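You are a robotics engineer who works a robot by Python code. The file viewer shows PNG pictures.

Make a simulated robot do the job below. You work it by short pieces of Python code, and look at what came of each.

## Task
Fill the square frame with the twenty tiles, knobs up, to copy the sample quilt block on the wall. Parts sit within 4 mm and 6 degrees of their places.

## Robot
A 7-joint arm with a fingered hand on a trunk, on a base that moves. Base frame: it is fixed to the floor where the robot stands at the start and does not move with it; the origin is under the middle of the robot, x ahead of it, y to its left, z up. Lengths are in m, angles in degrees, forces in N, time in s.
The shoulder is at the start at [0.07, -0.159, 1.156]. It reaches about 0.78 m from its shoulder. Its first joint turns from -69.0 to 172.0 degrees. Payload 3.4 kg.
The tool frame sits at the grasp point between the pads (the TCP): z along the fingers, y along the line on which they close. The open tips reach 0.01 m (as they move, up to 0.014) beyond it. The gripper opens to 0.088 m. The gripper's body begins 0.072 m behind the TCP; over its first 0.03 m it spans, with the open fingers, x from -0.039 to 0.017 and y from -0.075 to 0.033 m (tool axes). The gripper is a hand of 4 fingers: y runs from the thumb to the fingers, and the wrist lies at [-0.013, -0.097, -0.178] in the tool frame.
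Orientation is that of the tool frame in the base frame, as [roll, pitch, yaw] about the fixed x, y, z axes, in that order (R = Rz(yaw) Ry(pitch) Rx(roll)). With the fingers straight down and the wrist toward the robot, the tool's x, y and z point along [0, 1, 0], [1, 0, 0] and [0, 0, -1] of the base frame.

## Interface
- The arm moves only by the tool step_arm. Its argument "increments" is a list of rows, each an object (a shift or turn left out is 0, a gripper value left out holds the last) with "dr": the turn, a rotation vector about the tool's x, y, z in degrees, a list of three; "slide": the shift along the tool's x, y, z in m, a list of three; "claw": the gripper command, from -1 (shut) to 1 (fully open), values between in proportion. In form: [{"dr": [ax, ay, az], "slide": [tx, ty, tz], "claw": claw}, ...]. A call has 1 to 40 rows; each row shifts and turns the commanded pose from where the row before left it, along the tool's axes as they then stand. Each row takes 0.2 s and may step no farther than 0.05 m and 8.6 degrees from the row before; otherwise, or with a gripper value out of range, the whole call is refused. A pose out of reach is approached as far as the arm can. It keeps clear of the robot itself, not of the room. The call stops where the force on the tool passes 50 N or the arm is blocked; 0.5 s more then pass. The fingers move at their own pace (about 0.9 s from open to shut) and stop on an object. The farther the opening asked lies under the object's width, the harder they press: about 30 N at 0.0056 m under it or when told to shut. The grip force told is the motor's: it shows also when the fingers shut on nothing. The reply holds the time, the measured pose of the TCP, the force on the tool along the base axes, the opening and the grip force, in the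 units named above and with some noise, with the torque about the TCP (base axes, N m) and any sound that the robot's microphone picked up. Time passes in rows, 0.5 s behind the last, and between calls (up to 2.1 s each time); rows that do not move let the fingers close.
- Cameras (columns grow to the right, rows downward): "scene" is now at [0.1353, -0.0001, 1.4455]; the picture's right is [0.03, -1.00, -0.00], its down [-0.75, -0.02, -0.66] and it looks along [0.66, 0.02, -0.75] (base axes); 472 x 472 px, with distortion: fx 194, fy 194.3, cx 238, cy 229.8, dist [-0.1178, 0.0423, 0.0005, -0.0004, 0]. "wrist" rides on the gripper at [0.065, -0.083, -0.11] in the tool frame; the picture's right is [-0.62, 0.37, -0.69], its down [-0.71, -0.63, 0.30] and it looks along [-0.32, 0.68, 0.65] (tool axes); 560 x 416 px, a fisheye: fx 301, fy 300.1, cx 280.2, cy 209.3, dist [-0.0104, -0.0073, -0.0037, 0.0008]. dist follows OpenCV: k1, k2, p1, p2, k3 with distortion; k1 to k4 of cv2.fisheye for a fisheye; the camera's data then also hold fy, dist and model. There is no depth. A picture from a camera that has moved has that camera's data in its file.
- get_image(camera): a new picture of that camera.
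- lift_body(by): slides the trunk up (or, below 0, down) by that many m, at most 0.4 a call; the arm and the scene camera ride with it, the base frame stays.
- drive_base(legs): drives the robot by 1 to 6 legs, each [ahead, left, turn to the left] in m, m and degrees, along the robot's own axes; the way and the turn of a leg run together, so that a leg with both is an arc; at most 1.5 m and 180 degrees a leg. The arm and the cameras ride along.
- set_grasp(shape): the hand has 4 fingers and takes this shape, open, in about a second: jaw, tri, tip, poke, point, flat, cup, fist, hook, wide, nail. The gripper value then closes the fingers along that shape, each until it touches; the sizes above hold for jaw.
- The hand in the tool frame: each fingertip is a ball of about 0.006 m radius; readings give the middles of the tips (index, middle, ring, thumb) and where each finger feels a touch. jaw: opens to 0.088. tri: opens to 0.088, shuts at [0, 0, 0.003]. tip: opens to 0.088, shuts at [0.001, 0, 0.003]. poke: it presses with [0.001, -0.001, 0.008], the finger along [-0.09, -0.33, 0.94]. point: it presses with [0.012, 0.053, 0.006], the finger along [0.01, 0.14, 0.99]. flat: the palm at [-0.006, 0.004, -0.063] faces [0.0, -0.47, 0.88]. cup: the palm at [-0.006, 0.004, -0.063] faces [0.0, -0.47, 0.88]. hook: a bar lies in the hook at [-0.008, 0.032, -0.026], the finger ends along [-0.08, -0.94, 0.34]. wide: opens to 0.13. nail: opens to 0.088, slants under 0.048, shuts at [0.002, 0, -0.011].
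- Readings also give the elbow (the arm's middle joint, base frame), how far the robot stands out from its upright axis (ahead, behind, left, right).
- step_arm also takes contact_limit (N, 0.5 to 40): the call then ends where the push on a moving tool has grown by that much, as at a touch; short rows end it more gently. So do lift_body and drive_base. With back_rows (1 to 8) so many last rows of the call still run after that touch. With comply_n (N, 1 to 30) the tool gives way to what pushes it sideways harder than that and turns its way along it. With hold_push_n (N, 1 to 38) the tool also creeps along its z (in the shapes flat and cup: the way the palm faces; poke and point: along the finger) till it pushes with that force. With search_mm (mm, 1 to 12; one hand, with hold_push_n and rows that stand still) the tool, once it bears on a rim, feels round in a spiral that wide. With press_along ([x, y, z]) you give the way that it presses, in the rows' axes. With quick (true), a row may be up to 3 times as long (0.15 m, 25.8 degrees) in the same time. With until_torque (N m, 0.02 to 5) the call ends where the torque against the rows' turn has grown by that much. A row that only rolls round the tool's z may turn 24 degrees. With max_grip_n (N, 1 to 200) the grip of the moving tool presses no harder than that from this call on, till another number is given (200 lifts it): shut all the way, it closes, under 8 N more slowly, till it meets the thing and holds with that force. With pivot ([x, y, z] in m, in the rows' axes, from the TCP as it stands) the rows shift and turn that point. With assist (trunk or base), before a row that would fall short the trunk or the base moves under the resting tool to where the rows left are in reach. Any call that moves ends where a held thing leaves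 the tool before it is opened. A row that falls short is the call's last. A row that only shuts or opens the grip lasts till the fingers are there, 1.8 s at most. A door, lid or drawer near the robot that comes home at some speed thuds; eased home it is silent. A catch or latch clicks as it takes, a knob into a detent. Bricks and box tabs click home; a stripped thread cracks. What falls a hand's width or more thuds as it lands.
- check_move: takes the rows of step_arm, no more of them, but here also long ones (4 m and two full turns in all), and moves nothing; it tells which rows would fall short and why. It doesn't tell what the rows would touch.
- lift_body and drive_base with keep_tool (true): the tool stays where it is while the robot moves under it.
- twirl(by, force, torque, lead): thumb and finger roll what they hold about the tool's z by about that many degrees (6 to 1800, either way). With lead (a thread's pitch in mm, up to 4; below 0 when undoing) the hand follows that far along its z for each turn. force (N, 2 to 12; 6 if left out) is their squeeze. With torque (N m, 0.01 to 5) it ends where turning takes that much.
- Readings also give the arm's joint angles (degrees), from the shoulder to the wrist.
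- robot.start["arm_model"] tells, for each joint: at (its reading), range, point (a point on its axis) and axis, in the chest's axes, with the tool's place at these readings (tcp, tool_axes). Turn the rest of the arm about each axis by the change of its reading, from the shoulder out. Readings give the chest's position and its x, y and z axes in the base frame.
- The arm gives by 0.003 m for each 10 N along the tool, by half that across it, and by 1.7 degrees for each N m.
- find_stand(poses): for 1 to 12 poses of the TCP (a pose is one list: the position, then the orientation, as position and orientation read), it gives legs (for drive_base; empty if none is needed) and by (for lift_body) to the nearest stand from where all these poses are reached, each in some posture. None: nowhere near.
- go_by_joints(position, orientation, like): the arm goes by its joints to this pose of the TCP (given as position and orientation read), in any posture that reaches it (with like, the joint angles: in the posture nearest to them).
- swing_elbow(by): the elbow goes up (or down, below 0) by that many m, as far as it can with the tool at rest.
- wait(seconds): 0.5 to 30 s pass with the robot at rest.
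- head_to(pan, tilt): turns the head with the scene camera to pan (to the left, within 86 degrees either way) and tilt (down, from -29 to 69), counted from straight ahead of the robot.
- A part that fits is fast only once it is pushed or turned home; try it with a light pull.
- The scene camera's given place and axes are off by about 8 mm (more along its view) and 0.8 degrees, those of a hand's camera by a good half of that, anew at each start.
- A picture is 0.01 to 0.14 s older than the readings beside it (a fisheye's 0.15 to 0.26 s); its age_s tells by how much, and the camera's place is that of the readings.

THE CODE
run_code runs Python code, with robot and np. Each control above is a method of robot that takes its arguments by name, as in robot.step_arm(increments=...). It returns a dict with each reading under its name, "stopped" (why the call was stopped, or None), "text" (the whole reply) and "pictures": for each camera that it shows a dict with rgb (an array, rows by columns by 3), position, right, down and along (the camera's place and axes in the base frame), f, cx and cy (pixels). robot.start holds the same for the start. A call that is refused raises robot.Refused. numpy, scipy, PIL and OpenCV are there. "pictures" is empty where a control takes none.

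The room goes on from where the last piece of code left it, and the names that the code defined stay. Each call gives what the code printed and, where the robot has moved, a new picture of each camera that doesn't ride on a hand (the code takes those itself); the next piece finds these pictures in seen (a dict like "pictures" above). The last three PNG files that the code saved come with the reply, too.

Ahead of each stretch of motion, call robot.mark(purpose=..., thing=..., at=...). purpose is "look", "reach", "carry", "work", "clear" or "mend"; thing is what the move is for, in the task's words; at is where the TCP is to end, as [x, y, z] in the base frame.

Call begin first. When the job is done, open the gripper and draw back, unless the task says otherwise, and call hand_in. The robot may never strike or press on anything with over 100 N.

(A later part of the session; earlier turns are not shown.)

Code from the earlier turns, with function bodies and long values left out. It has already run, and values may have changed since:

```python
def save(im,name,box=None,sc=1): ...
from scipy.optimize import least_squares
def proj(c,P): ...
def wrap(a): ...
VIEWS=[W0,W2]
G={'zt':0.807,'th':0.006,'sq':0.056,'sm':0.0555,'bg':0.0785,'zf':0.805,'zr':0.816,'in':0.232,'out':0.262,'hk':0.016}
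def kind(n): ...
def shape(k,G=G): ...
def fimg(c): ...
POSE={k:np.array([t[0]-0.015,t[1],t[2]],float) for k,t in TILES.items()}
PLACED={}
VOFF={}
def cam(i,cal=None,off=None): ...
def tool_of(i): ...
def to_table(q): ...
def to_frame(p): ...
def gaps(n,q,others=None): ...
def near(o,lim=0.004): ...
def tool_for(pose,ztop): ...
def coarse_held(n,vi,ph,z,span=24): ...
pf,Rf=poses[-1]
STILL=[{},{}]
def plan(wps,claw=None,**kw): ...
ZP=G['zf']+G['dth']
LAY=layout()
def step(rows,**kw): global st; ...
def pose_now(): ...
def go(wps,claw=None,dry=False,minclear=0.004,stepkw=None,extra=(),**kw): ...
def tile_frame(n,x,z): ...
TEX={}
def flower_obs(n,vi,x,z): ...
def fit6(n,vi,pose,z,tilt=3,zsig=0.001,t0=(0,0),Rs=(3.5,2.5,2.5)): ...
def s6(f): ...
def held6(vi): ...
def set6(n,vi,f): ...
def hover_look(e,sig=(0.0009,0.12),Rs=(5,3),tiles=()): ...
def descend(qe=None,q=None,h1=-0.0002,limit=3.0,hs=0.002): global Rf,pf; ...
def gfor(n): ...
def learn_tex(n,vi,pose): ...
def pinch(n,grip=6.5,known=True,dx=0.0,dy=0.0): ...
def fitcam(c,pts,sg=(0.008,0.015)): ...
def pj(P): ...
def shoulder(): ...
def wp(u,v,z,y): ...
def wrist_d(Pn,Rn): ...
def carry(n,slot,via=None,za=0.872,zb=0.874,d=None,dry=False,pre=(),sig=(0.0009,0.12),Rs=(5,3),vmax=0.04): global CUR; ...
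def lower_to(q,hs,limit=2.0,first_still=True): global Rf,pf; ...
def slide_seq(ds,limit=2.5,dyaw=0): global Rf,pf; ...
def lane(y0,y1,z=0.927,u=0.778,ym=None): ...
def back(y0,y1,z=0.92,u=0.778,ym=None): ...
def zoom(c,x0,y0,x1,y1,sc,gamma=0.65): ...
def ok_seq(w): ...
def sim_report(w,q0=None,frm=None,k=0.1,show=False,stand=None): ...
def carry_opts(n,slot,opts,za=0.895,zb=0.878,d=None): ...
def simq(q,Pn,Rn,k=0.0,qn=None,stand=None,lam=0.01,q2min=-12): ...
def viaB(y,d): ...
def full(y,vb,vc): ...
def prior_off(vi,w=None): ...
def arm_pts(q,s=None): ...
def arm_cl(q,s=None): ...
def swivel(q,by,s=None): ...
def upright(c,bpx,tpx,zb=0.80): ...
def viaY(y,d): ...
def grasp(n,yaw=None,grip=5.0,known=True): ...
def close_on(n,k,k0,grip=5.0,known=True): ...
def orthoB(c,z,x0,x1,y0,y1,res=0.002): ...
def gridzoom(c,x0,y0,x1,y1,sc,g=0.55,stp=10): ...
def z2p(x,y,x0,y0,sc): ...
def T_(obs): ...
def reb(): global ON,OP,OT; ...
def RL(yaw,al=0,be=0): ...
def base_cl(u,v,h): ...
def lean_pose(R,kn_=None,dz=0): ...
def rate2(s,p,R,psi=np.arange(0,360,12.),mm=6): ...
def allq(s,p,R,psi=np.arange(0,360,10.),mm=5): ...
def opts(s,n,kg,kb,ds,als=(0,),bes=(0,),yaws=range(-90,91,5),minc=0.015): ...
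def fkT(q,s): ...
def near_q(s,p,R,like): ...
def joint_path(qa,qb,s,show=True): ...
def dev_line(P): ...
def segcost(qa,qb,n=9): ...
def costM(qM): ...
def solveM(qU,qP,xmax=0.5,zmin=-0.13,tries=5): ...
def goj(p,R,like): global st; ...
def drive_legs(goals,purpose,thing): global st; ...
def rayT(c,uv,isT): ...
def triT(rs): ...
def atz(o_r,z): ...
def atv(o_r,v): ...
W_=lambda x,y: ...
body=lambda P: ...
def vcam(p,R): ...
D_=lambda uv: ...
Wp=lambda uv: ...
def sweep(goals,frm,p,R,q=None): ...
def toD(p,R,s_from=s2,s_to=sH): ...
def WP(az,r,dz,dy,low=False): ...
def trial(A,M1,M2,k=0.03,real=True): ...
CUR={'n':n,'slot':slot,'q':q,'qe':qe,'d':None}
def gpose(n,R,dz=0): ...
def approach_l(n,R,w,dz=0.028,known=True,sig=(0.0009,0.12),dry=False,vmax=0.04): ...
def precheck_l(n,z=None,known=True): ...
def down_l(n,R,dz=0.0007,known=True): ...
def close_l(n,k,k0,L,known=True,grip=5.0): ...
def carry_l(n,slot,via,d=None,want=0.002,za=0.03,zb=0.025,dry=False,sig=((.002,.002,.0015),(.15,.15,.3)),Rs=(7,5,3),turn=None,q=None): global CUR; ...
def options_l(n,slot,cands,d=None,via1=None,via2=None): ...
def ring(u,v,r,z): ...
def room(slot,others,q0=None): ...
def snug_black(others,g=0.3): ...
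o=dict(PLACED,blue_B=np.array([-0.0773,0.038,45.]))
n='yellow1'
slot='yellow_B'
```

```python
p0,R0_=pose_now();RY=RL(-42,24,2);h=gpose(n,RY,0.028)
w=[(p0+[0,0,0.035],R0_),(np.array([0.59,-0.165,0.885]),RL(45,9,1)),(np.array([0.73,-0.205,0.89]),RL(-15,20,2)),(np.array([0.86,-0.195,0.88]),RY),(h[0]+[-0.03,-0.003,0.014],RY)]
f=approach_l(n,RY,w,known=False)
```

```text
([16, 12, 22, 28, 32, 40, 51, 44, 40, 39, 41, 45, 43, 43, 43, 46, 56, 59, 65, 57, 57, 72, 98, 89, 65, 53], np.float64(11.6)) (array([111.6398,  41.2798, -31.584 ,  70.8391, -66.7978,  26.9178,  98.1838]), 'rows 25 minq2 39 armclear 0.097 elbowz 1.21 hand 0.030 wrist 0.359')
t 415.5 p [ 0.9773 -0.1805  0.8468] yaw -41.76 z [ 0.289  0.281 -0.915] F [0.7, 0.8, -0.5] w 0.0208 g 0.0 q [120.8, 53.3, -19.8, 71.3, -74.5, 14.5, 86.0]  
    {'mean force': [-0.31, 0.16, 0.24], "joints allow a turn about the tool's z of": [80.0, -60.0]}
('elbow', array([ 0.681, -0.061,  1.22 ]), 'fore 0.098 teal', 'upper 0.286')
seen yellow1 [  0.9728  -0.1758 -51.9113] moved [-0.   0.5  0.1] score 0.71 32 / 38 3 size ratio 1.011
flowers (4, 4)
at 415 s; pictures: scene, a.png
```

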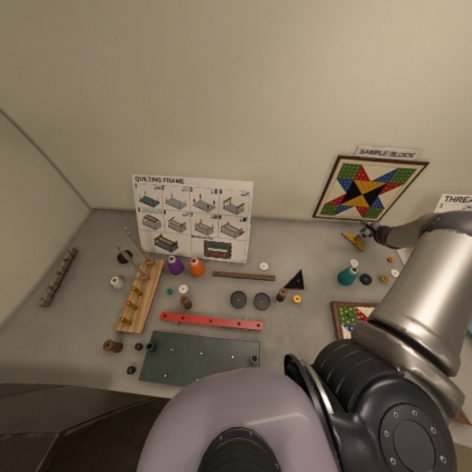

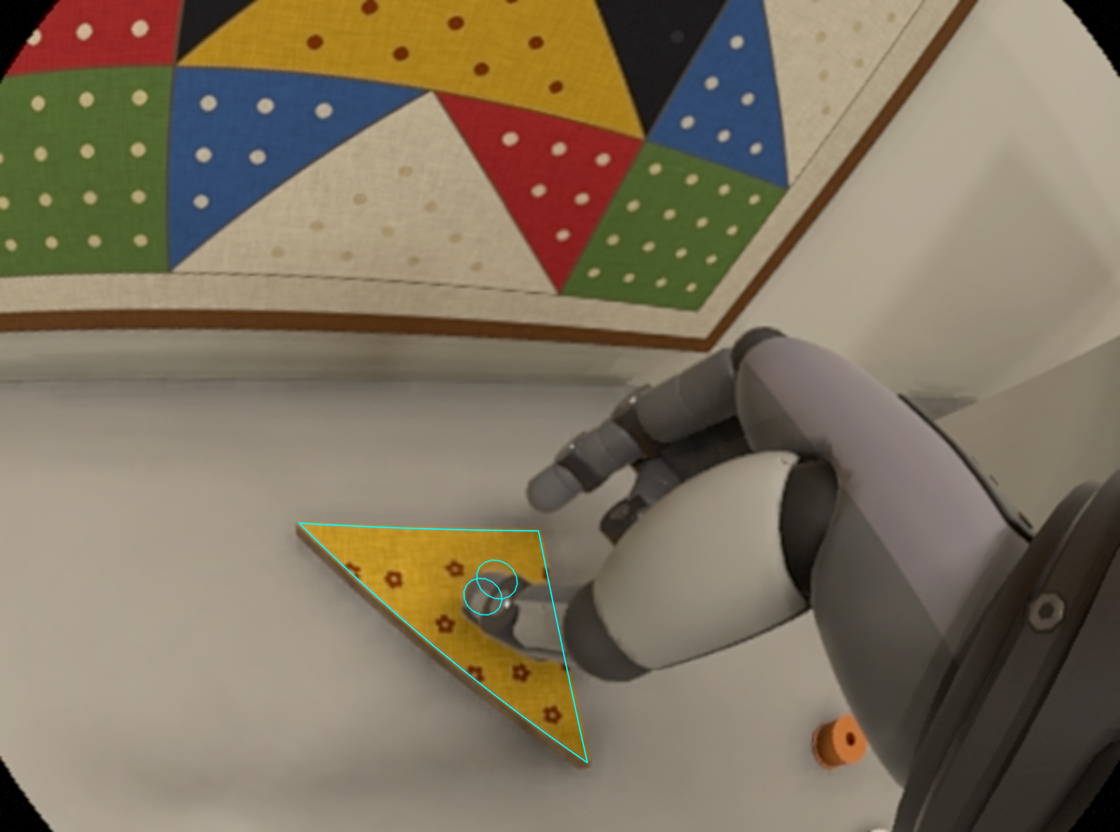

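```python
vi=len(VIEWS)-1;f=fit6(n,vi,POSE[n],G['zt'],tilt=0.01,zsig=0.002);print(s6(f));zo=0.7*f['x'][3]
POSE[n]=fit6(n,vi,POSE[n],G['zt']+zo,tilt=0.01,zsig=0.00002)['x'][:3]
g=gpose(n,RY,zo+0.0007);go([g],vmax=0.012,ease=(0.5,0.2),extra=STILL,minclear=0.008);k,k0,f,L=precheck_l(n,G['zt']+zo,False)
```

```text
dz 1.4 tilt [-0.  0.] sd [0.3 0.  0. ] edges 38/38 flowers 4 rms 0.37
t 416.9 p [ 0.9755 -0.1807  0.8222] yaw -42.15 z [ 0.301  0.283 -0.911] F [-0.4, 1.0, 0.1] w 0.0208 g 0.2 q [113.5, 53.1, -16.4, 68.9, -67.0, 16.9, 81.1]  
    {'mean force': [0.45, -0.43, 0.08], "joints allow a turn about the tool's z of": [80.0, -60.0]}
knob off the pinch point (side, along, up) [-1.8  0.6 -1.1] by the earlier fit [-0.2 -0.1 -0.8] dz -0.3 tilt [0. 0.] sd [0.2 0.  0. ] edges 31/31 flowers 2 rms 0.24
at 417 s; pictures: scene, b.png
```

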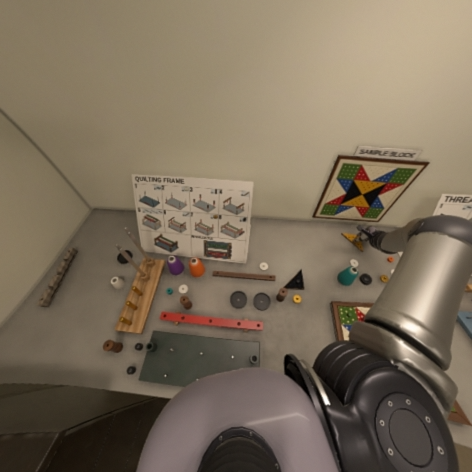

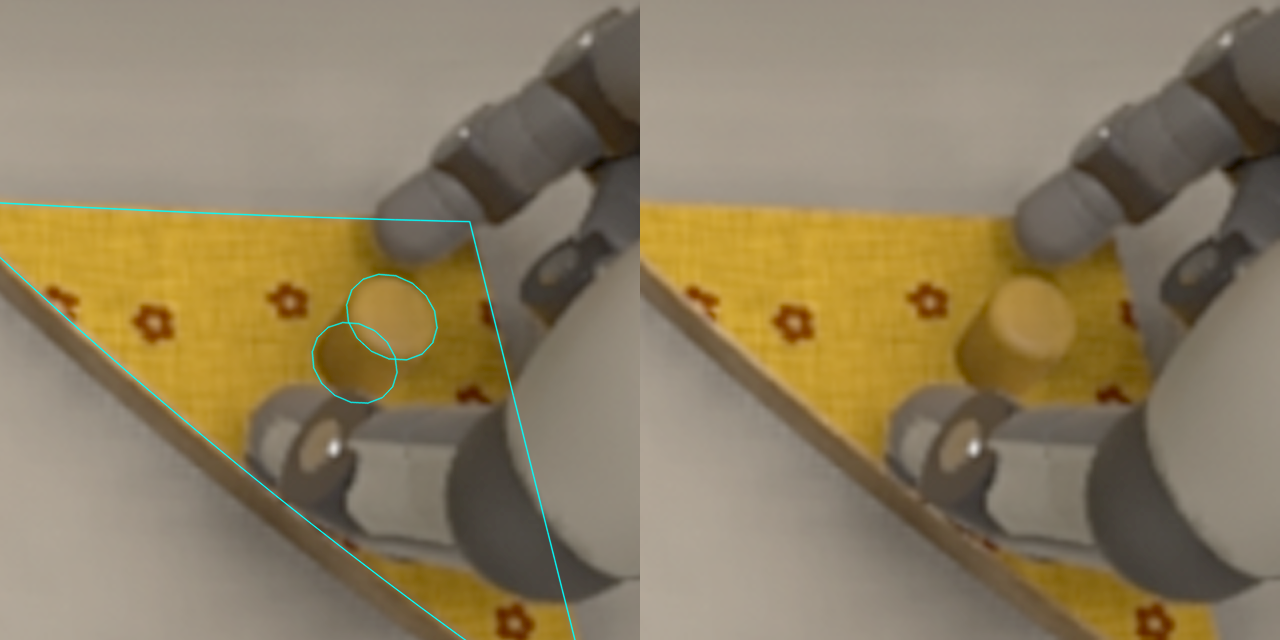

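```python
step([{'slide':[float(a) for a in pose_now()[1].T@(L@[-0.0018,0,-0.0003])]}]+STILL);POSE[n]=f['x'][:3];k,k0,f,L=precheck_l(n,G['zt']+zo,False);POSE[n]=f['x'][:3]
if abs(k[0])<0.0006 and abs(k[1])<0.0025: ok=pinch(n,5.0,False);print(ok)
```

```text
t 417.6 p [ 0.9747 -0.1805  0.8223] yaw -42.20 z [ 0.298  0.281 -0.912] F [0.0, 0.3, 0.0] w 0.0208 g 0.1 q [113.7, 53.3, -16.5, 68.9, -67.3, 16.9, 81.2]  
    {'mean force': [-0.28, -0.13, 0.11], "joints allow a turn about the tool's z of": [80.0, -60.0]}
knob off the pinch point (side, along, up) [ 0.1  0.6 -0.5] by the earlier fit [-0.2  0.6 -0.7] dz 0.2 tilt [-0.  0.] sd [0.2 0.  0. ] edges 31/31 flowers 2 rms 0.35
t 419.1 p [ 0.9744 -0.1806  0.8221] yaw -42.20 z [ 0.298  0.281 -0.912] F [0.5, 0.0, -0.7] w 0.0072 g 4.9 q [113.7, 53.4, -16.5, 68.9, -67.3, 17.0, 81.2]  
    {'mean force': [0.03, -0.08, -0.07], 'touch': [[0.0012, 0.0037, 0.003], None, None, [0.0002, -0.0084, 0.0026]], "joints allow a turn about the tool's z of": [80.0, -60.0]}
tile moved [-1.1  1.4  0.1] knob in tool [-0. -2.  2.] dz 1.7 tilt [-2.6 -0.5] sd [0.2 0.3 0.3] edges 36/36 flowers 4 rms 0.37 tips [[1.3, 8.2, 4.4], [0.2, -11.8, 2.2]]
True
at 419 s; pictures: scene, b.png
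```

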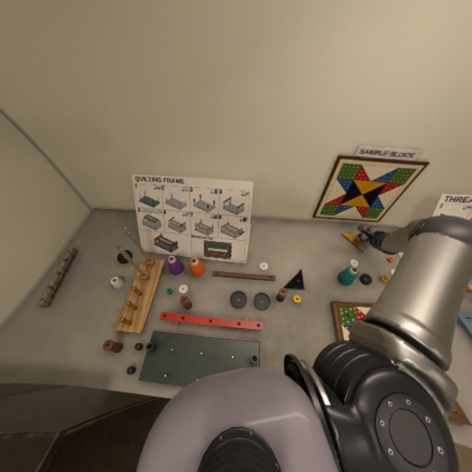

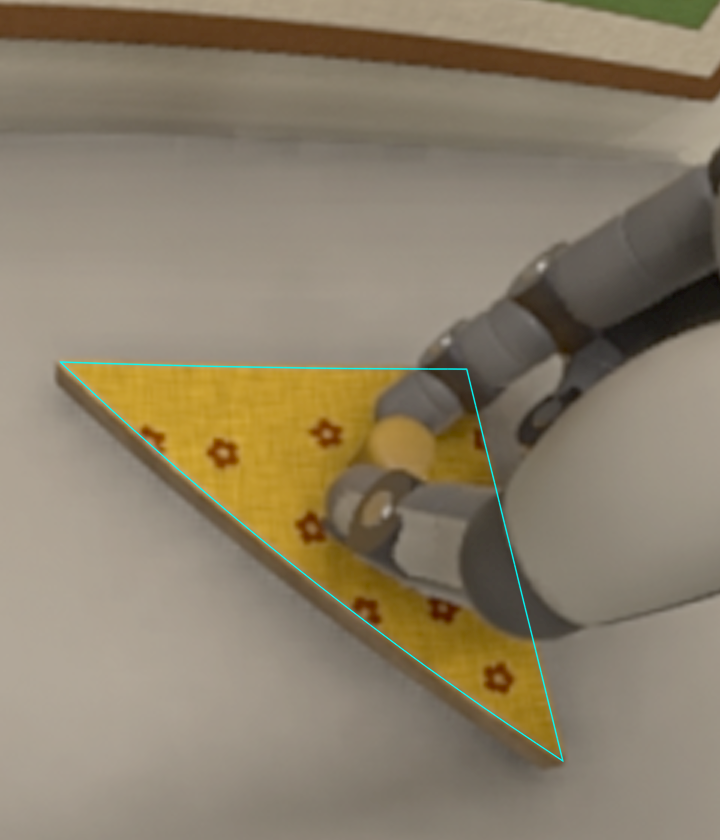

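```python
vh=len(VIEWS)-4; print(vh,VIEWS[vh]['t'])
TEX.pop(n,None)
for v_ in (vh,vh+1,vh+2,vh+3):
    p_=coarse_held(n,v_,np.array([0.973,-0.176,-52.]),G['zt']+0.001,4);ff=fit6(n,v_,p_,G['zt'],tilt=2,zsig=0.003);f0=fit6(n,v_,p_,G['zt'],tilt=0.01,zsig=0.003);print(v_,ff['x'][:3],s6(ff),'| flat',s6(f0))
```

```text
155 415.5
155 [  0.9718  -0.1756 -51.6825] dz 1.7 tilt [ 0.3 -0.5] sd [0.3 1.3 1.5] edges 38/38 flowers 0 rms 0.00 | flat dz 1.8 tilt [-0. -0.] sd [0.3 0.  0. ] edges 38/38 flowers 0 rms 0.00
156 [  0.9715  -0.1776 -51.3326] dz 0.8 tilt [ 0.8 -0.6] sd [0.3 1.2 1.5] edges 31/31 flowers 0 rms 0.00 | flat dz 0.6 tilt [0. 0.] sd [0.2 0.  0. ] edges 31/31 flowers 0 rms 0.00
157 [  0.9717  -0.1772 -51.4681] dz 1.3 tilt [ 0.7 -0.5] sd [0.3 1.2 1.5] edges 30/30 flowers 0 rms 0.00 | flat dz 1.2 tilt [0. 0.] sd [0.2 0.  0. ] edges 30/30 flowers 0 rms 0.00
158 [  0.9704  -0.1758 -51.1522] dz 2.6 tilt [-1.7 -1.4] sd [0.2 1.3 1.6] edges 37/37 flowers 0 rms 0.00 | flat dz 3.1 tilt [-0. -0.] sd [0.2 0.  0. ] edges 35/37 flowers 0 rms 0.00
at 419 s; pictures: none, as the robot has not moved
```

```python
z0=tool_of(vh)[0][2];VOFF[vh]=VOFF[vh]+[0,0,-0.0018,0,0,0];print(tool_of(vh)[0][2]-z0)
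ff=fit6(n,vh,np.array([0.9718,-0.1756,-51.68]),G['zt'],tilt=0.01,zsig=0.003);print(s6(ff));print(learn_tex(n,vh,fit6(n,vh,ff['x'][:3],G['zt'],tilt=0.01,zsig=0.00002)['x'][:3]))
for v_ in (vh+1,vh+2,vh+3):
    f=fit6(n,v_,np.array([0.971,-0.1765,-51.3]),G['zt']+0.001,tilt=2.5,zsig=0.003);print(v_,s6(f))
set6(n,vh+3,f)
qy=LAY['yellow_B']+[-0.0007,-0.0008,0];qE,r=room('yellow_B',PLACED);print((qE-LAY['yellow_B'])*[1000,1000,1],r)
f=carry_l(n,slot,[(0.88,-0.20,0.878,0.1),(0.75,-0.205,0.883,0.45)],q=qE,want=0.0,za=0.03,zb=0.025)
```

```text
-0.0018000000000000238
dz -0.0 tilt [-0. -0.] sd [0.3 0.  0. ] edges 38/38 flowers 0 rms 0.00
(4, 4)
156 dz -0.2 tilt [0.2 0.2] sd [0.3 0.4 0.4] edges 31/31 flowers 2 rms 0.04
157 dz 0.2 tilt [0.  0.3] sd [0.3 0.4 0.4] edges 30/30 flowers 2 rms 0.10
158 dz 1.6 tilt [-2.  -1.1] sd [0.2 0.3 0.3] edges 36/36 flowers 4 rms 0.07
[2.2478 1.413  0.2042] 1.8337493335832664
target [-0.0359  0.0009  0.2042] {'blue_R': 3.5, 'black_R': 1.84, 'yellow_T': 2.43, 'green_BL': 3.67, 'red_L': 1.84, 'blue_B': 1.83} entry [0. 0. 0.] {'blue_R': 3.5, 'black_R': 1.84, 'yellow_T': 2.43, 'green_BL': 3.67, 'red_L': 1.84, 'blue_B': 1.83} turn 51 
 ([51, 47, 46, 75, 68, 56, 45, 43, 37, 34, 26, 24, 23, 21, 19, 19, 14], np.float64(13.7)) (array([ 137.4563,   65.0748,  -85.0959,  103.3028, -105.6536,   82.595 ,   34.8473]), 'rows 16 minq2 53 armclear 0.083 elbowz 1.20 hand 0.031 wrist 0.392')
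t 423.5 p [ 0.545  -0.147   0.8484] yaw 8.70 z [-0.063  0.413 -0.909] F [-0.2, 0.0, -1.0] w 0.0071 g 4.6 q [150.2, 65.1, -93.2, 103.4, -110.2, 78.1, 36.0]  
    {'mean force': [0.03, -0.12, -0.31], 'touch': [[0.0011, 0.0045, 0.0031], None, None, [0.0011, -0.0081, 0.0018]], "joints allow a turn about the tool's z of": [300.0, -250.0]}
('elbow', array([ 0.586, -0.123,  1.242]), 'fore 0.175 rodsR', 'upper 0.286')
view 159 vs prior [-1.3 -0.   0.6] [ 0.05 -0.17  0.02] nF [0, 0, 34] nT 281 mad 0.11
in hand: shift [-0.4  0.4 -0.5] tilt change [1.1 2.4] dz 0.5 tilt [1.  2.2] sd [0.2 0.3 0.3] edges 36/37 flowers 4 rms 0.27 height 16.1
refit {'green_BR': ([0.1, -0.1, 0.0], 5, 5), 'cream_R': ([-1.3, -0.2, 0.0], 17, 17), 'blue_R': ([-0.1, -0.3, 0.0], 15, 15), 'cream_L': ([-0.1, 0.1, -0.1], 35, 36), 'blue_L': ([-0.1, -0.1, 0.1], 19, 19), 'black_R': ([0.2, 0.0, 0.1], 4, 5), 'cream_T': ([0.0, 1.3, -0.3], 13, 13), 'red_T': ([0.0, 0.1, 0.1], 17, 17), 'red_B': ([-0.1, -0.1, 0.0], 20, 20), 'yellow_T': ([-0.1, 0.1, 0.0], 8, 8), 'cream_B': ([0.3, 0.5, 0.0], 35, 35), 'green_BL': ([0.2, 0.0, 0.1], 30, 31), 'red_L': ([0.0, 0.1, -0.2], 21, 21), 'blue_B': ([0.1, -0.3, -0.3], 25, 25)}
target [-0.0379 -0.0005 -0.0236] {'green_BR': 2.1, 'blue_R': 2.43, 'black_R': 2.21, 'red_B': 2.21, 'yellow_T': 2.59, 'cream_B': 2.05, 'green_BL': 2.29, 'red_L': 3.34, 'blue_B': -0.02} entry [1.6 0.6 0. ] {'green_BR': 3.66, 'blue_R': 3.1, 'black_R': 1.57, 'red_B': 3.77, 'yellow_T': 1.92, 'cream_B': 3.61, 'green_BL': 3.2, 'red_L': 2.72, 'blue_B': 1.53}
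at 423 s; pictures: scene, a.png
```

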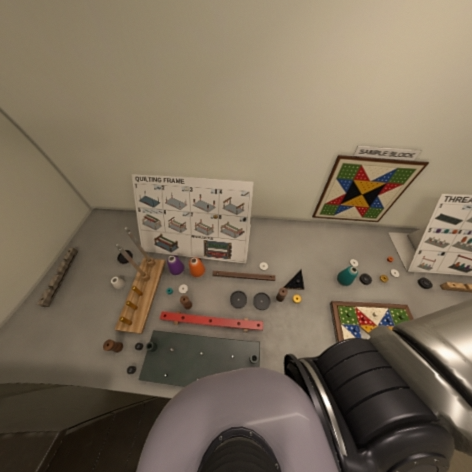

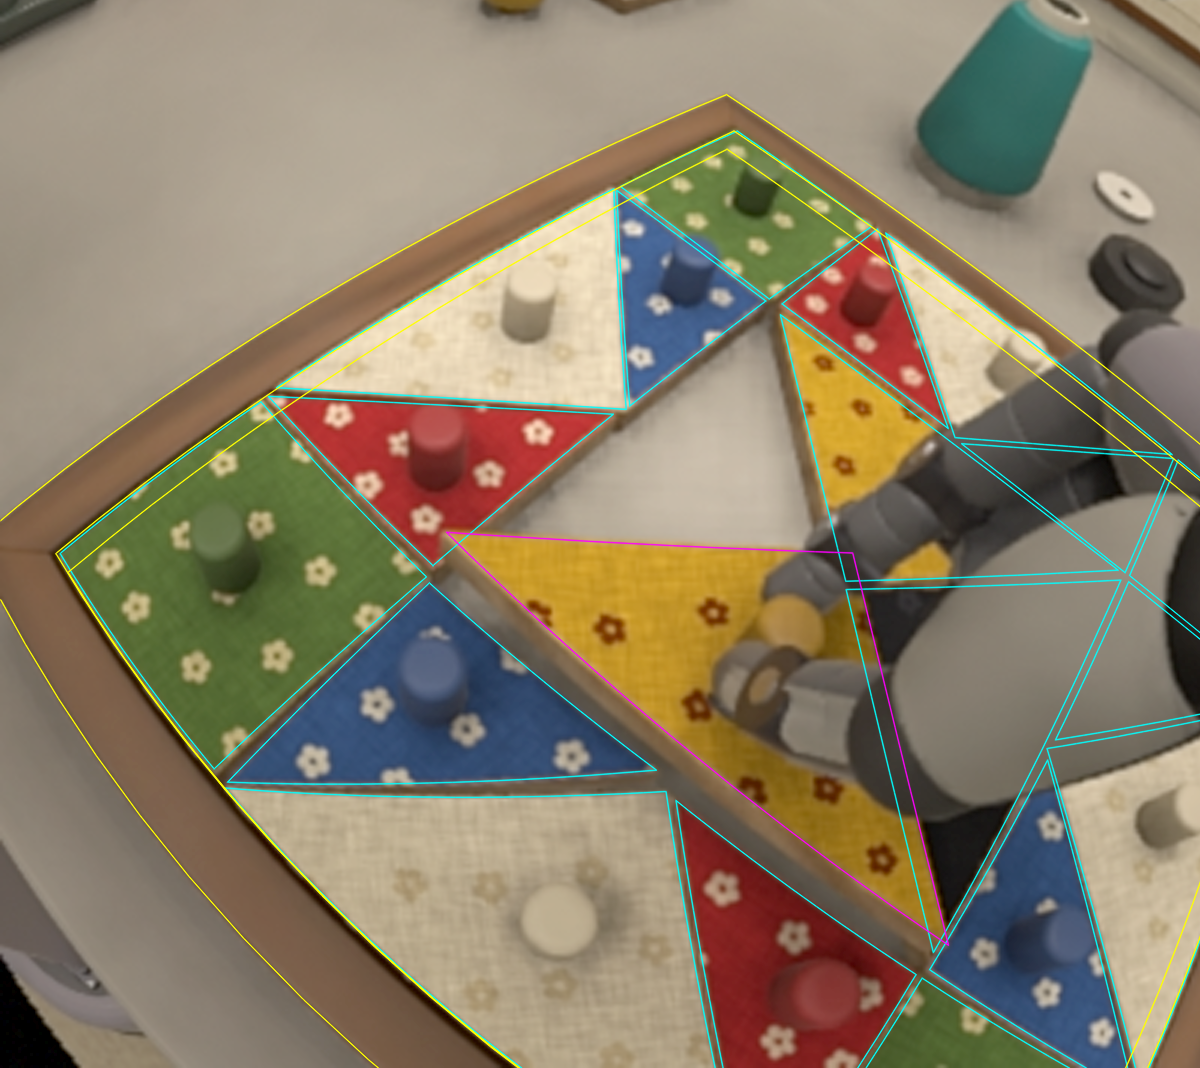

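```python
def align_to(qE,h=0.0118):
    global pf,Rf
    n,slot=CUR['n'],CUR['slot'];pf,Rf=tool_for(to_table(qE),ZP+h);rows,_,_=plan([(pf,Rf)],vmax=0.006,wmax=3,ease=(0.6,0.4))
    assert robot.check_move(increments=rows).get('would fall short') is None
    step(rows+STILL,contact_limit=3);f=hover_look((pf,Rf));qq=to_frame(np.r_[f['o'][:2],f['x'][2]]);qE,r=room(slot,PLACED)
    print('room %.2f at'%r,((qE-LAY[slot])*[1000,1000,1]).round(2),'off by',(wrap(qq-qE)*[1000,1000,1]).round(2),'corner heights',((f['P'][:,2]-ZP)*1000).round(1),near(gaps(slot,qq)));return f,qE
qE,r=room(slot,PLACED);print((qE-LAY[slot])*[1000,1000,1],r)
f,qE=align_to(qE)
```

```text
[2.2975 1.4893 0.3117] 1.9785901779410981
t 424.4 p [ 0.5473 -0.1457  0.8451] yaw 9.41 z [-0.036  0.397 -0.917] F [-0.1, 0.1, -0.6] w 0.0071 g 5.1 q [148.1, 65.9, -91.5, 103.6, -108.0, 79.3, 32.8]  
    {'mean force': [0.23, 0.28, 0.11], 'touch': [[0.0012, 0.0045, 0.0042], None, None, [-0.0005, -0.0078, 0.0019]], "joints allow a turn about the tool's z of": [300.0, -250.0]}
view 160 vs prior [ 1.   0.1 -0.5] [ 0.06  0.19 -0.02] nF [0, 0, 34] nT 268 mad 0.08
in hand: shift [ 0.1  0.  -0. ] tilt change [ 0. -0.] dz -0.1 tilt [0.  0.3] sd [0.2 0.3 0.3] edges 37/37 flowers 4 rms 0.26 height 11.4
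refit {'cream_R': ([-0.2, 0.0, -0.1], 16, 16), 'blue_R': ([-0.0, 0.0, -0.1], 15, 15), 'cream_L': ([-0.0, -0.0, 0.0], 35, 36), 'blue_L': ([0.0, 0.0, -0.1], 19, 19), 'black_R': ([-0.4, 0.0, -0.2], 6, 6), 'cream_T': ([0.3, 0.5, -0.1], 11, 11), 'red_T': ([0.1, 0.0, 0.1], 16, 16), 'red_B': ([-0.0, 0.1, -0.1], 19, 19), 'yellow_T': ([0.0, 0.1, -0.1], 9, 9), 'cream_B': ([0.0, 0.1, -0.0], 32, 33), 'green_BL': ([0.1, -0.1, -0.0], 29, 30), 'red_L': ([0.0, -0.0, 0.1], 21, 21), 'blue_B': ([0.1, -0.0, 0.0], 25, 25)}
target [-0.0378 -0.0005 -0.0154] {'green_BR': 2.15, 'blue_R': 2.36, 'black_R': 1.99, 'red_B': 2.21, 'yellow_T': 2.47, 'cream_B': 2.05, 'green_BL': 2.23, 'red_L': 3.3, 'blue_B': -0.08} entry [1.6 1.  0. ] {'green_BR': 3.74, 'blue_R': 3.35, 'black_R': 1.56, 'red_B': 3.8, 'yellow_T': 2.01, 'cream_B': 3.64, 'green_BL': 3.2, 'red_L': 2.35, 'blue_B': 1.51}
room 1.81 at [2.23 1.56 0.14] off by [1.19 0.03 0.13] corner heights [11.1 11.5 11.4] {'blue_R': 3.92, 'black_R': 0.88, 'yellow_T': 1.48, 'red_L': 1.84, 'blue_B': 3.02}
at 424 s; pictures: scene, a.png
```

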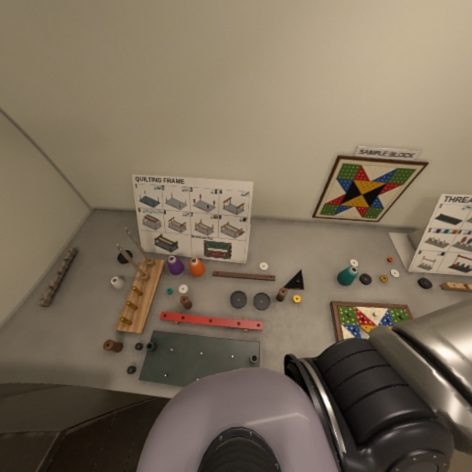

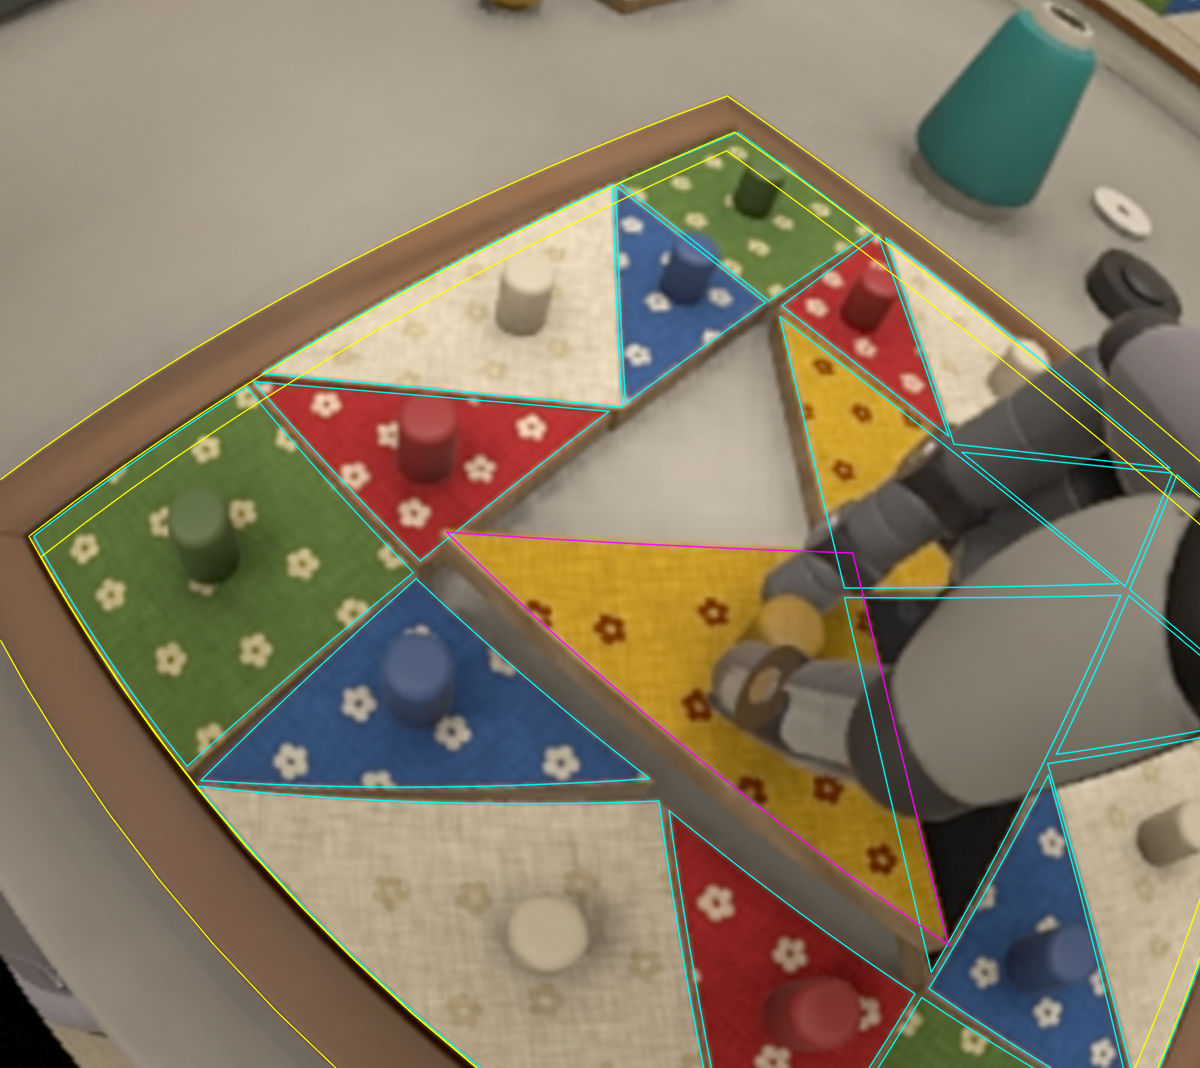

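```python
CUR['qe']=qE+[0.0004,0,0];CUR['q']=LAY[slot]+[-0.0006,-0.0007,0]
f=descend(h1=0.0004,limit=2.5)
```

```text
t 426.6 p [ 0.5441 -0.1476  0.8341] yaw 9.37 z [-0.034  0.397 -0.917] F [0.4, 0.6, 1.3] w 0.0072 g 5.3 q [148.0, 68.1, -91.0, 101.9, -107.7, 78.9, 32.4]  
    {'mean force': [0.35, -0.26, 1.25], 'touch': [[0.0016, 0.0036, 0.0034], None, None, [0.0014, -0.0078, 0.0015]], "joints allow a turn about the tool's z of": [300.0, -250.0]}
view 161 vs prior [0.6 0.7 0.3] [ 0.   -0.09 -0.01] nF [0, 0, 32] nT 269 mad 0.07
in hand: shift [ 0.   0.1 -0.5] tilt change [-2.1 -0.2] dz 0.6 tilt [-2.1 -0.2] sd [0.2 0.3 0.3] edges 37/37 flowers 4 rms 0.35 height 1.4
tool err [0.8 0.8 0.5] corner heights [ 1.6 -0.6  3.4] ERR [ 0.81  0.49 -0.28] {'green_BR': 1.77, 'blue_R': 2.23, 'black_R': 1.81, 'red_B': 2.03, 'yellow_T': 2.29, 'cream_B': 1.94, 'green_BL': 2.35, 'red_L': 3.42, 'blue_B': -0.17}
at 427 s; pictures: scene, b.png
```

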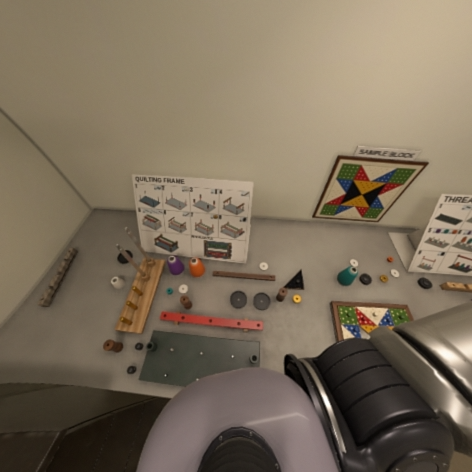

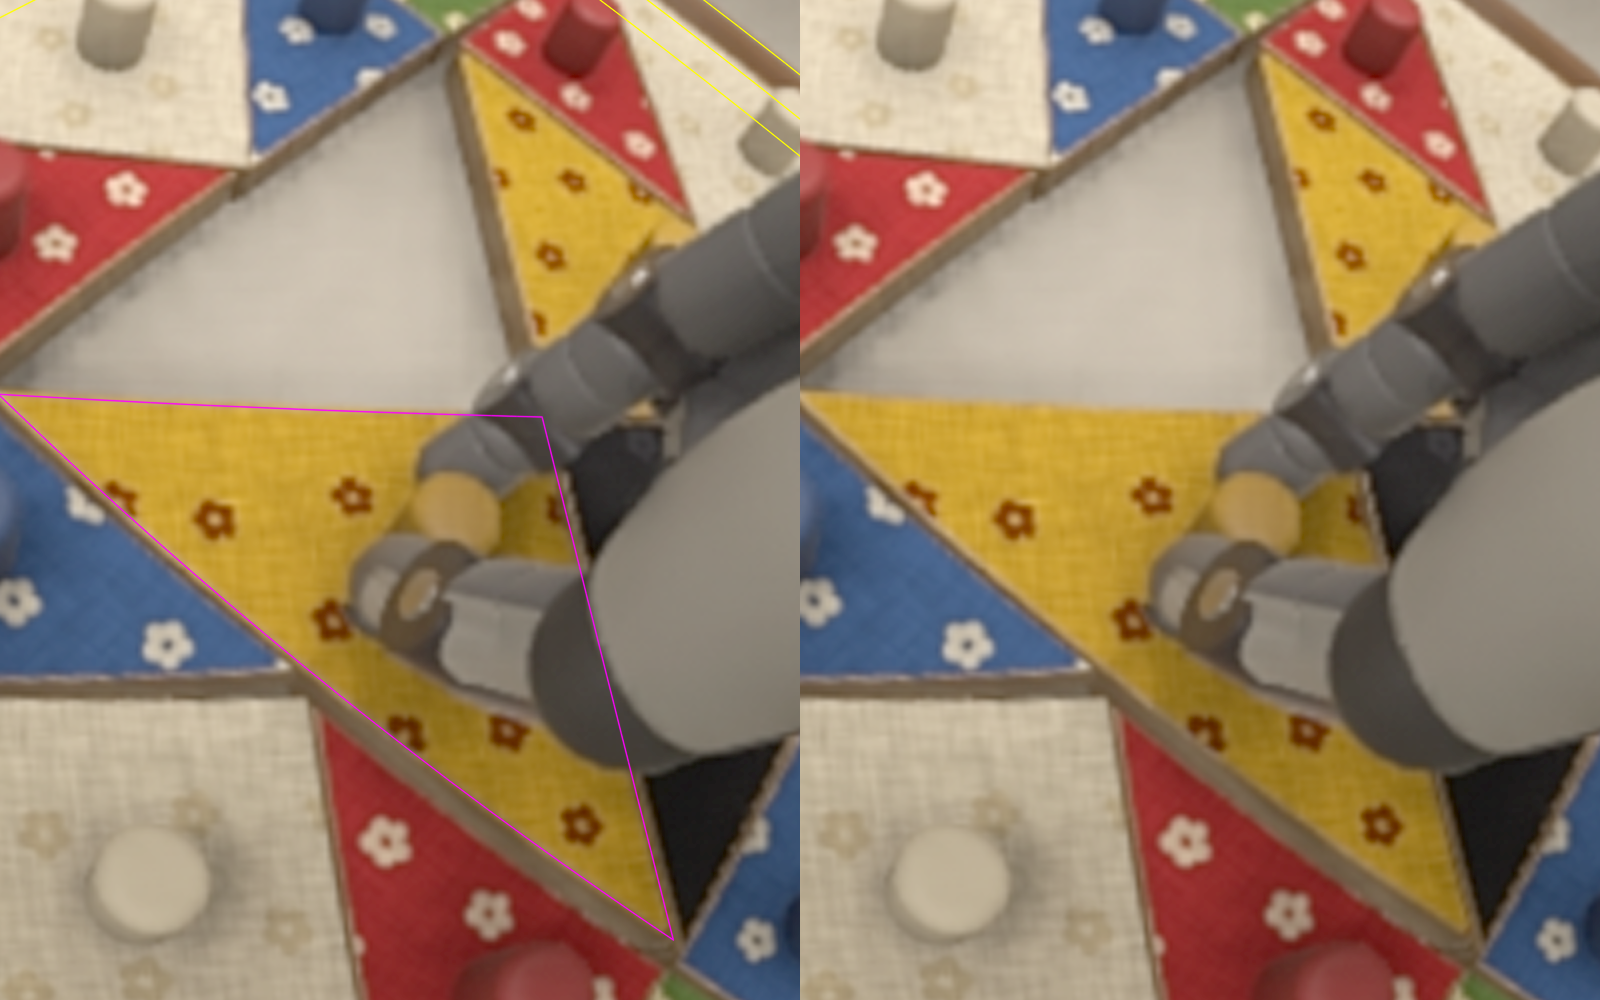

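```python
vi=len(VIEWS)-1
def flowers_px(n,v_,f):
    A,B=flower_obs(n,v_,f['x'],f['o'][2]-f['x'][3]);return A,B
fs_={}
for v_ in (158,159,160,161):
    ph,zh,t=held6(v_);ff=fit6(n,v_,ph,zh,tilt=3,zsig=0.002,t0=t);A,B=flowers_px(n,v_,ff);pt,Rt=tool_of(v_);fs_[v_]=ff
    print(v_,B.round(2).tolist(),s6(ff),'c',(Rt.T@(ff['o']-pt)*1000).round(1),'edge res',np.round([np.median(ff['r'][np.array([e[0] for e in ff['E']])==k]) for k in range(3)],2))
bx=(120,200,340,400);save(np.hstack([zoom(VIEWS[160],*bx,4,0.6),zoom(VIEWS[161],*bx,4,0.6)]),'b.png')
```

```text
158 [[295.43, 345.54], [233.34, 295.5], [203.75, 270.63], [238.68, 263.97]] dz -1.0 tilt [-2. -1.] sd [0.2 0.3 0.3] edges 36/36 flowers 4 rms 0.07 c [-3.8 -6.6 10.9] edge res [-0.    0.03  0.02]
159 [[293.26, 345.83], [232.13, 294.72], [202.77, 269.29], [237.51, 263.54]] dz -0.4 tilt [1.  2.3] sd [0.2 0.3 0.3] edges 36/37 flowers 4 rms 0.31 c [-2.8 -7.3 10.3] edge res [ 0.02 -0.07 -0.22]
160 [[293.22, 345.85], [232.12, 294.71], [202.78, 269.25], [237.51, 263.53]] dz -0.5 tilt [-0.   0.3] sd [0.2 0.3 0.3] edges 37/37 flowers 4 rms 0.26 c [-2.9 -7.2 10.5] edge res [-0.   -0.04 -0.23]
161 [[294.63, 345.66], [232.72, 294.69], [203.04, 269.51], [237.85, 263.67]] dz 0.0 tilt [-2.2 -0.2] sd [0.2 0.3 0.3] edges 37/37 flowers 4 rms 0.35 c [-2.9 -7.2  9.9] edge res [-0.04  0.   -0.11]
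at 427 s; pictures: b.png
```

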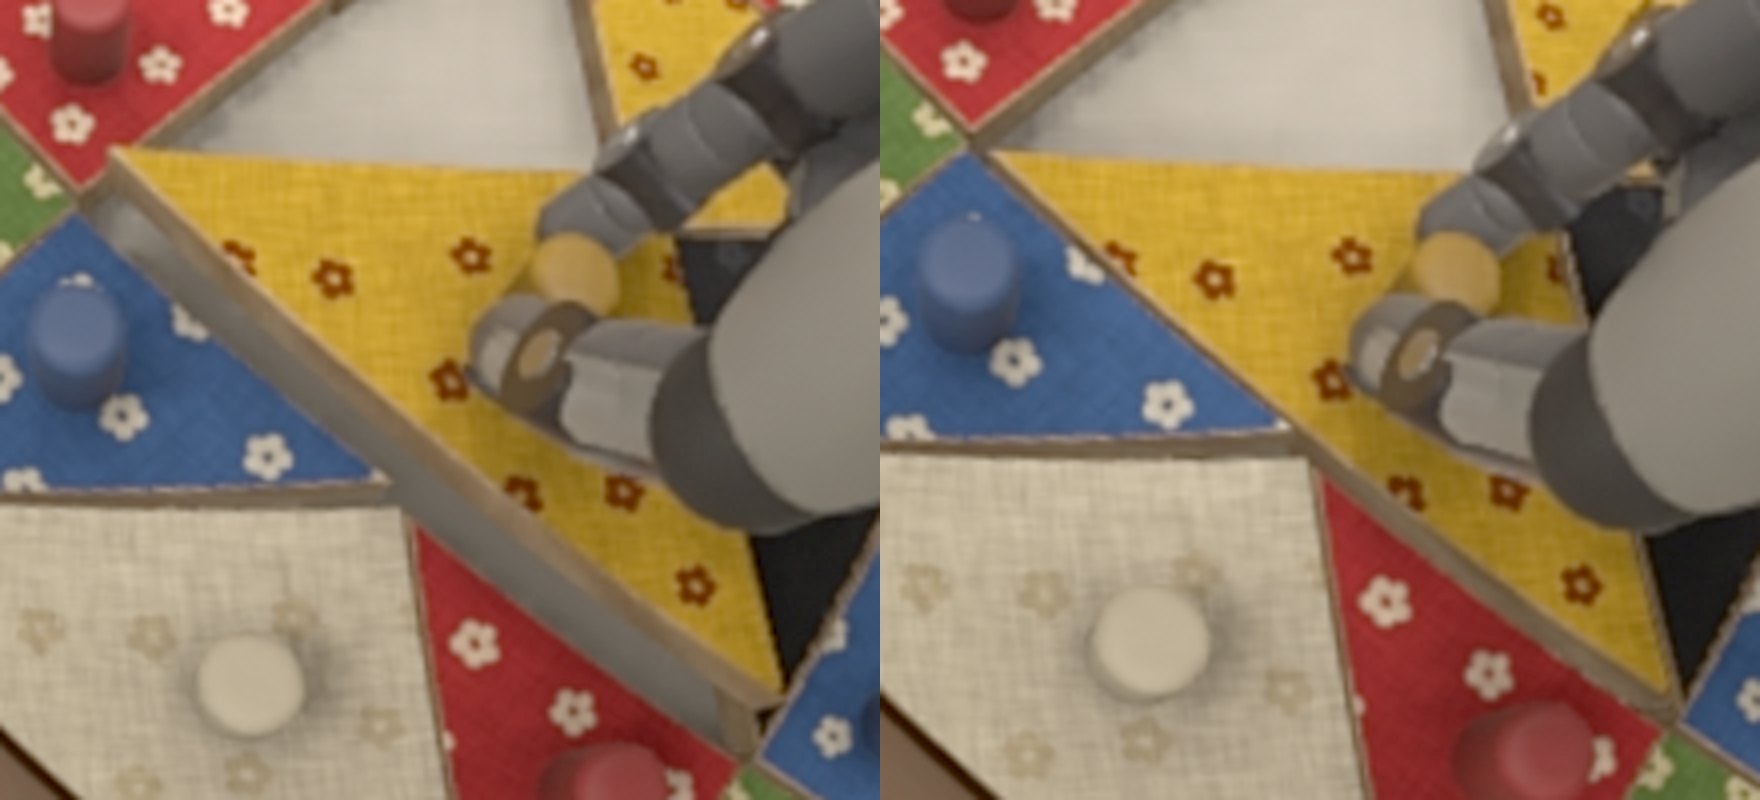

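```python
def fit_fl(n,v_,f):
    z=f['o'][2]-f['x'][3];A,B=flower_obs(n,v_,f['x'],z);c=cam(v_);S=shape(kind(n),gfor(n));S=np.c_[S,np.zeros(len(S))]
    def r(y): o,M=tile_frame(n,y,z);return (proj(c,o+A@M.T)-B).ravel()
    s_=least_squares(r,f['x'],x_scale=[.001,.001,1,.001,1,1]);o,M=tile_frame(n,s_.x,z);sd=np.sqrt(np.diag(np.linalg.inv(s_.jac.T@s_.jac)))*0.07
    return s_.x,((o+S@M.T)[:,2]-ZP)*1000,np.sqrt(np.mean(s_.fun**2)),sd*[1000,1000,1,1000,1,1]
for v_ in (158,160,161):
    x,hz,rms,sd=fit_fl(n,v_,fs_[v_]);print(v_,(wrap(to_frame(x[:3])-LAY[slot])*[1000,1000,1]).round(2),'tilt',x[4:].round(1),'heights',hz.round(1),round(rms,3),sd.round(1))
```

```text
158 [433.9  -24.46 -50.58] tilt [-2.3 -1.5] heights [ -9.8 -12.7 -12.1] 0.018 [0.1 0.1 0.2 0.1 0.4 0.3]
160 [3.75 1.55 0.67] tilt [ 0.7 -0.4] heights [10.9 11.2  9.8] 0.041 [0.1 0.1 0.2 0.1 0.3 0.3]
161 [ 0.43 -0.07  0.68] tilt [-0.2 -0.1] heights [0.8 0.4 0.9] 0.058 [0.1 0.1 0.2 0.1 0.3 0.3]
at 427 s; pictures: none, as the robot has not moved
```

```python
f=slide_seq([(-0.6,-0.4,0.5),(-1.4,-0.9,0.5),(-1.4,-0.9,0.1)],dyaw=-0.4,limit=3.0)
vi=len(VIEWS)-1;x,hz,rms,sd=fit_fl(n,vi,f);print((wrap(to_frame(x[:3])-LAY[slot])*[1000,1000,1]).round(2),'tilt',x[4:].round(1),'heights',hz.round(1),round(rms,3))
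```

```text
t 427.8 p [ 0.543  -0.1488  0.8346] yaw 8.73 z [-0.021  0.399 -0.917] F [0.2, 1.0, 2.2] w 0.0062 g 4.6 q [148.0, 68.7, -91.5, 101.3, -107.3, 79.7, 32.3]  
    {'mean force': [0.14, 1.11, 1.78], 'touch': [[-0.0002, 0.004, 0.0028], None, None, [0.0011, -0.0086, 0.0031]], "joints allow a turn about the tool's z of": [290.0, -250.0]}
view 162 vs prior [ 0.3 -0.6 -0.4] [ 0.03 -0.31 -0.04] nF [0, 0, 32] nT 268 mad 0.09
in hand: shift [-0.4 -0.5 -0.1] tilt change [0.1 1. ] dz 0.3 tilt [-1.9  0.3] sd [0.2 0.3 0.3] edges 37/37 flowers 4 rms 0.34 height 1.5
tool err [ 0.5 -0.7 -0.4] corner heights [ 1.3 -0.2  3.4] ERR [-0.6  -1.53 -0.88] {'green_BR': -0.11, 'blue_R': 1.3, 'black_R': 1.11, 'red_B': 0.05, 'yellow_T': 3.5, 'cream_B': 0.56, 'blue_B': -1.53}
[-0.92 -2.09 -0.17] tilt [-0.5 -0.2] heights [0.8 0.1 1. ] 0.036
at 428 s; pictures: scene, b.png
```

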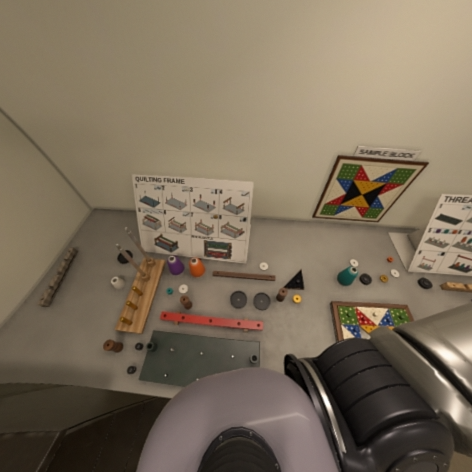

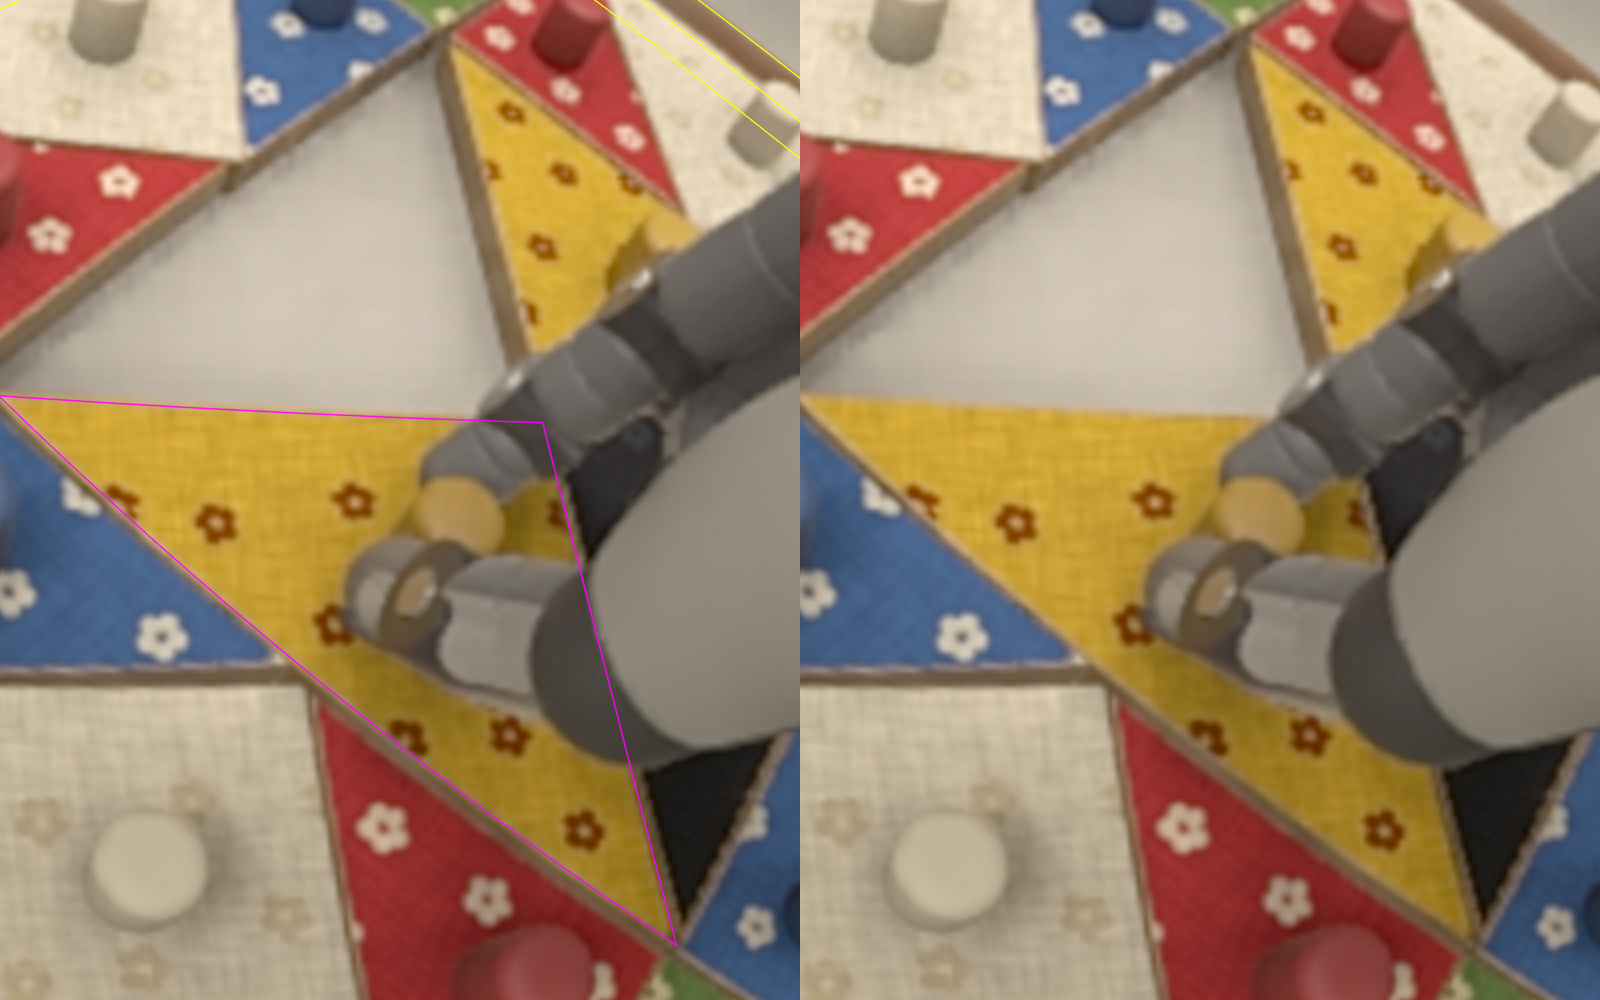

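```python
f=slide_seq([(0,0.7,0.3)],limit=3.0)
vi=len(VIEWS)-1;x,hz,rms,sd=fit_fl(n,vi,f);print((wrap(to_frame(x[:3])-LAY[slot])*[1000,1000,1]).round(2),'tilt',x[4:].round(1),'heights',hz.round(1),round(rms,3))
```

```text
t 428.6 p [ 0.543  -0.1488  0.8346] yaw 8.73 z [-0.021  0.399 -0.917] F [0.5, 0.6, 1.7] w 0.0062 g 5.3 q [148.0, 68.7, -91.5, 101.4, -107.3, 79.7, 32.3]  
    {'mean force': [0.83, 0.4, 1.88], 'touch': [[-0.0003, 0.0042, 0.0039], None, None, [0.0014, -0.0074, 0.0028]], "joints allow a turn about the tool's z of": [290.0, -250.0]}
view 163 vs prior [-0.1 -0.6 -0.4] [-0.01 -0.11 -0.01] nF [0, 0, 32] nT 269 mad 0.09
in hand: shift [ 0.  -0.1 -0. ] tilt change [ 0. -0.] dz 0.1 tilt [-1.9  0.3] sd [0.2 0.3 0.3] edges 37/37 flowers 4 rms 0.38 height 1.5
tool err [-0.1 -0.6 -0.4] corner heights [ 1.4 -0.2  3.4] ERR [-0.66 -1.55 -0.9 ] {'green_BR': -0.13, 'blue_R': 1.33, 'black_R': 1.13, 'red_B': -0.03, 'yellow_T': 3.56, 'cream_B': 0.5, 'blue_B': -1.59}
[-0.94 -2.19  0.1 ] tilt [ 0.1 -0.2] heights [0.7 0.6 0.4] 0.0
at 429 s; pictures: scene, b.png
```

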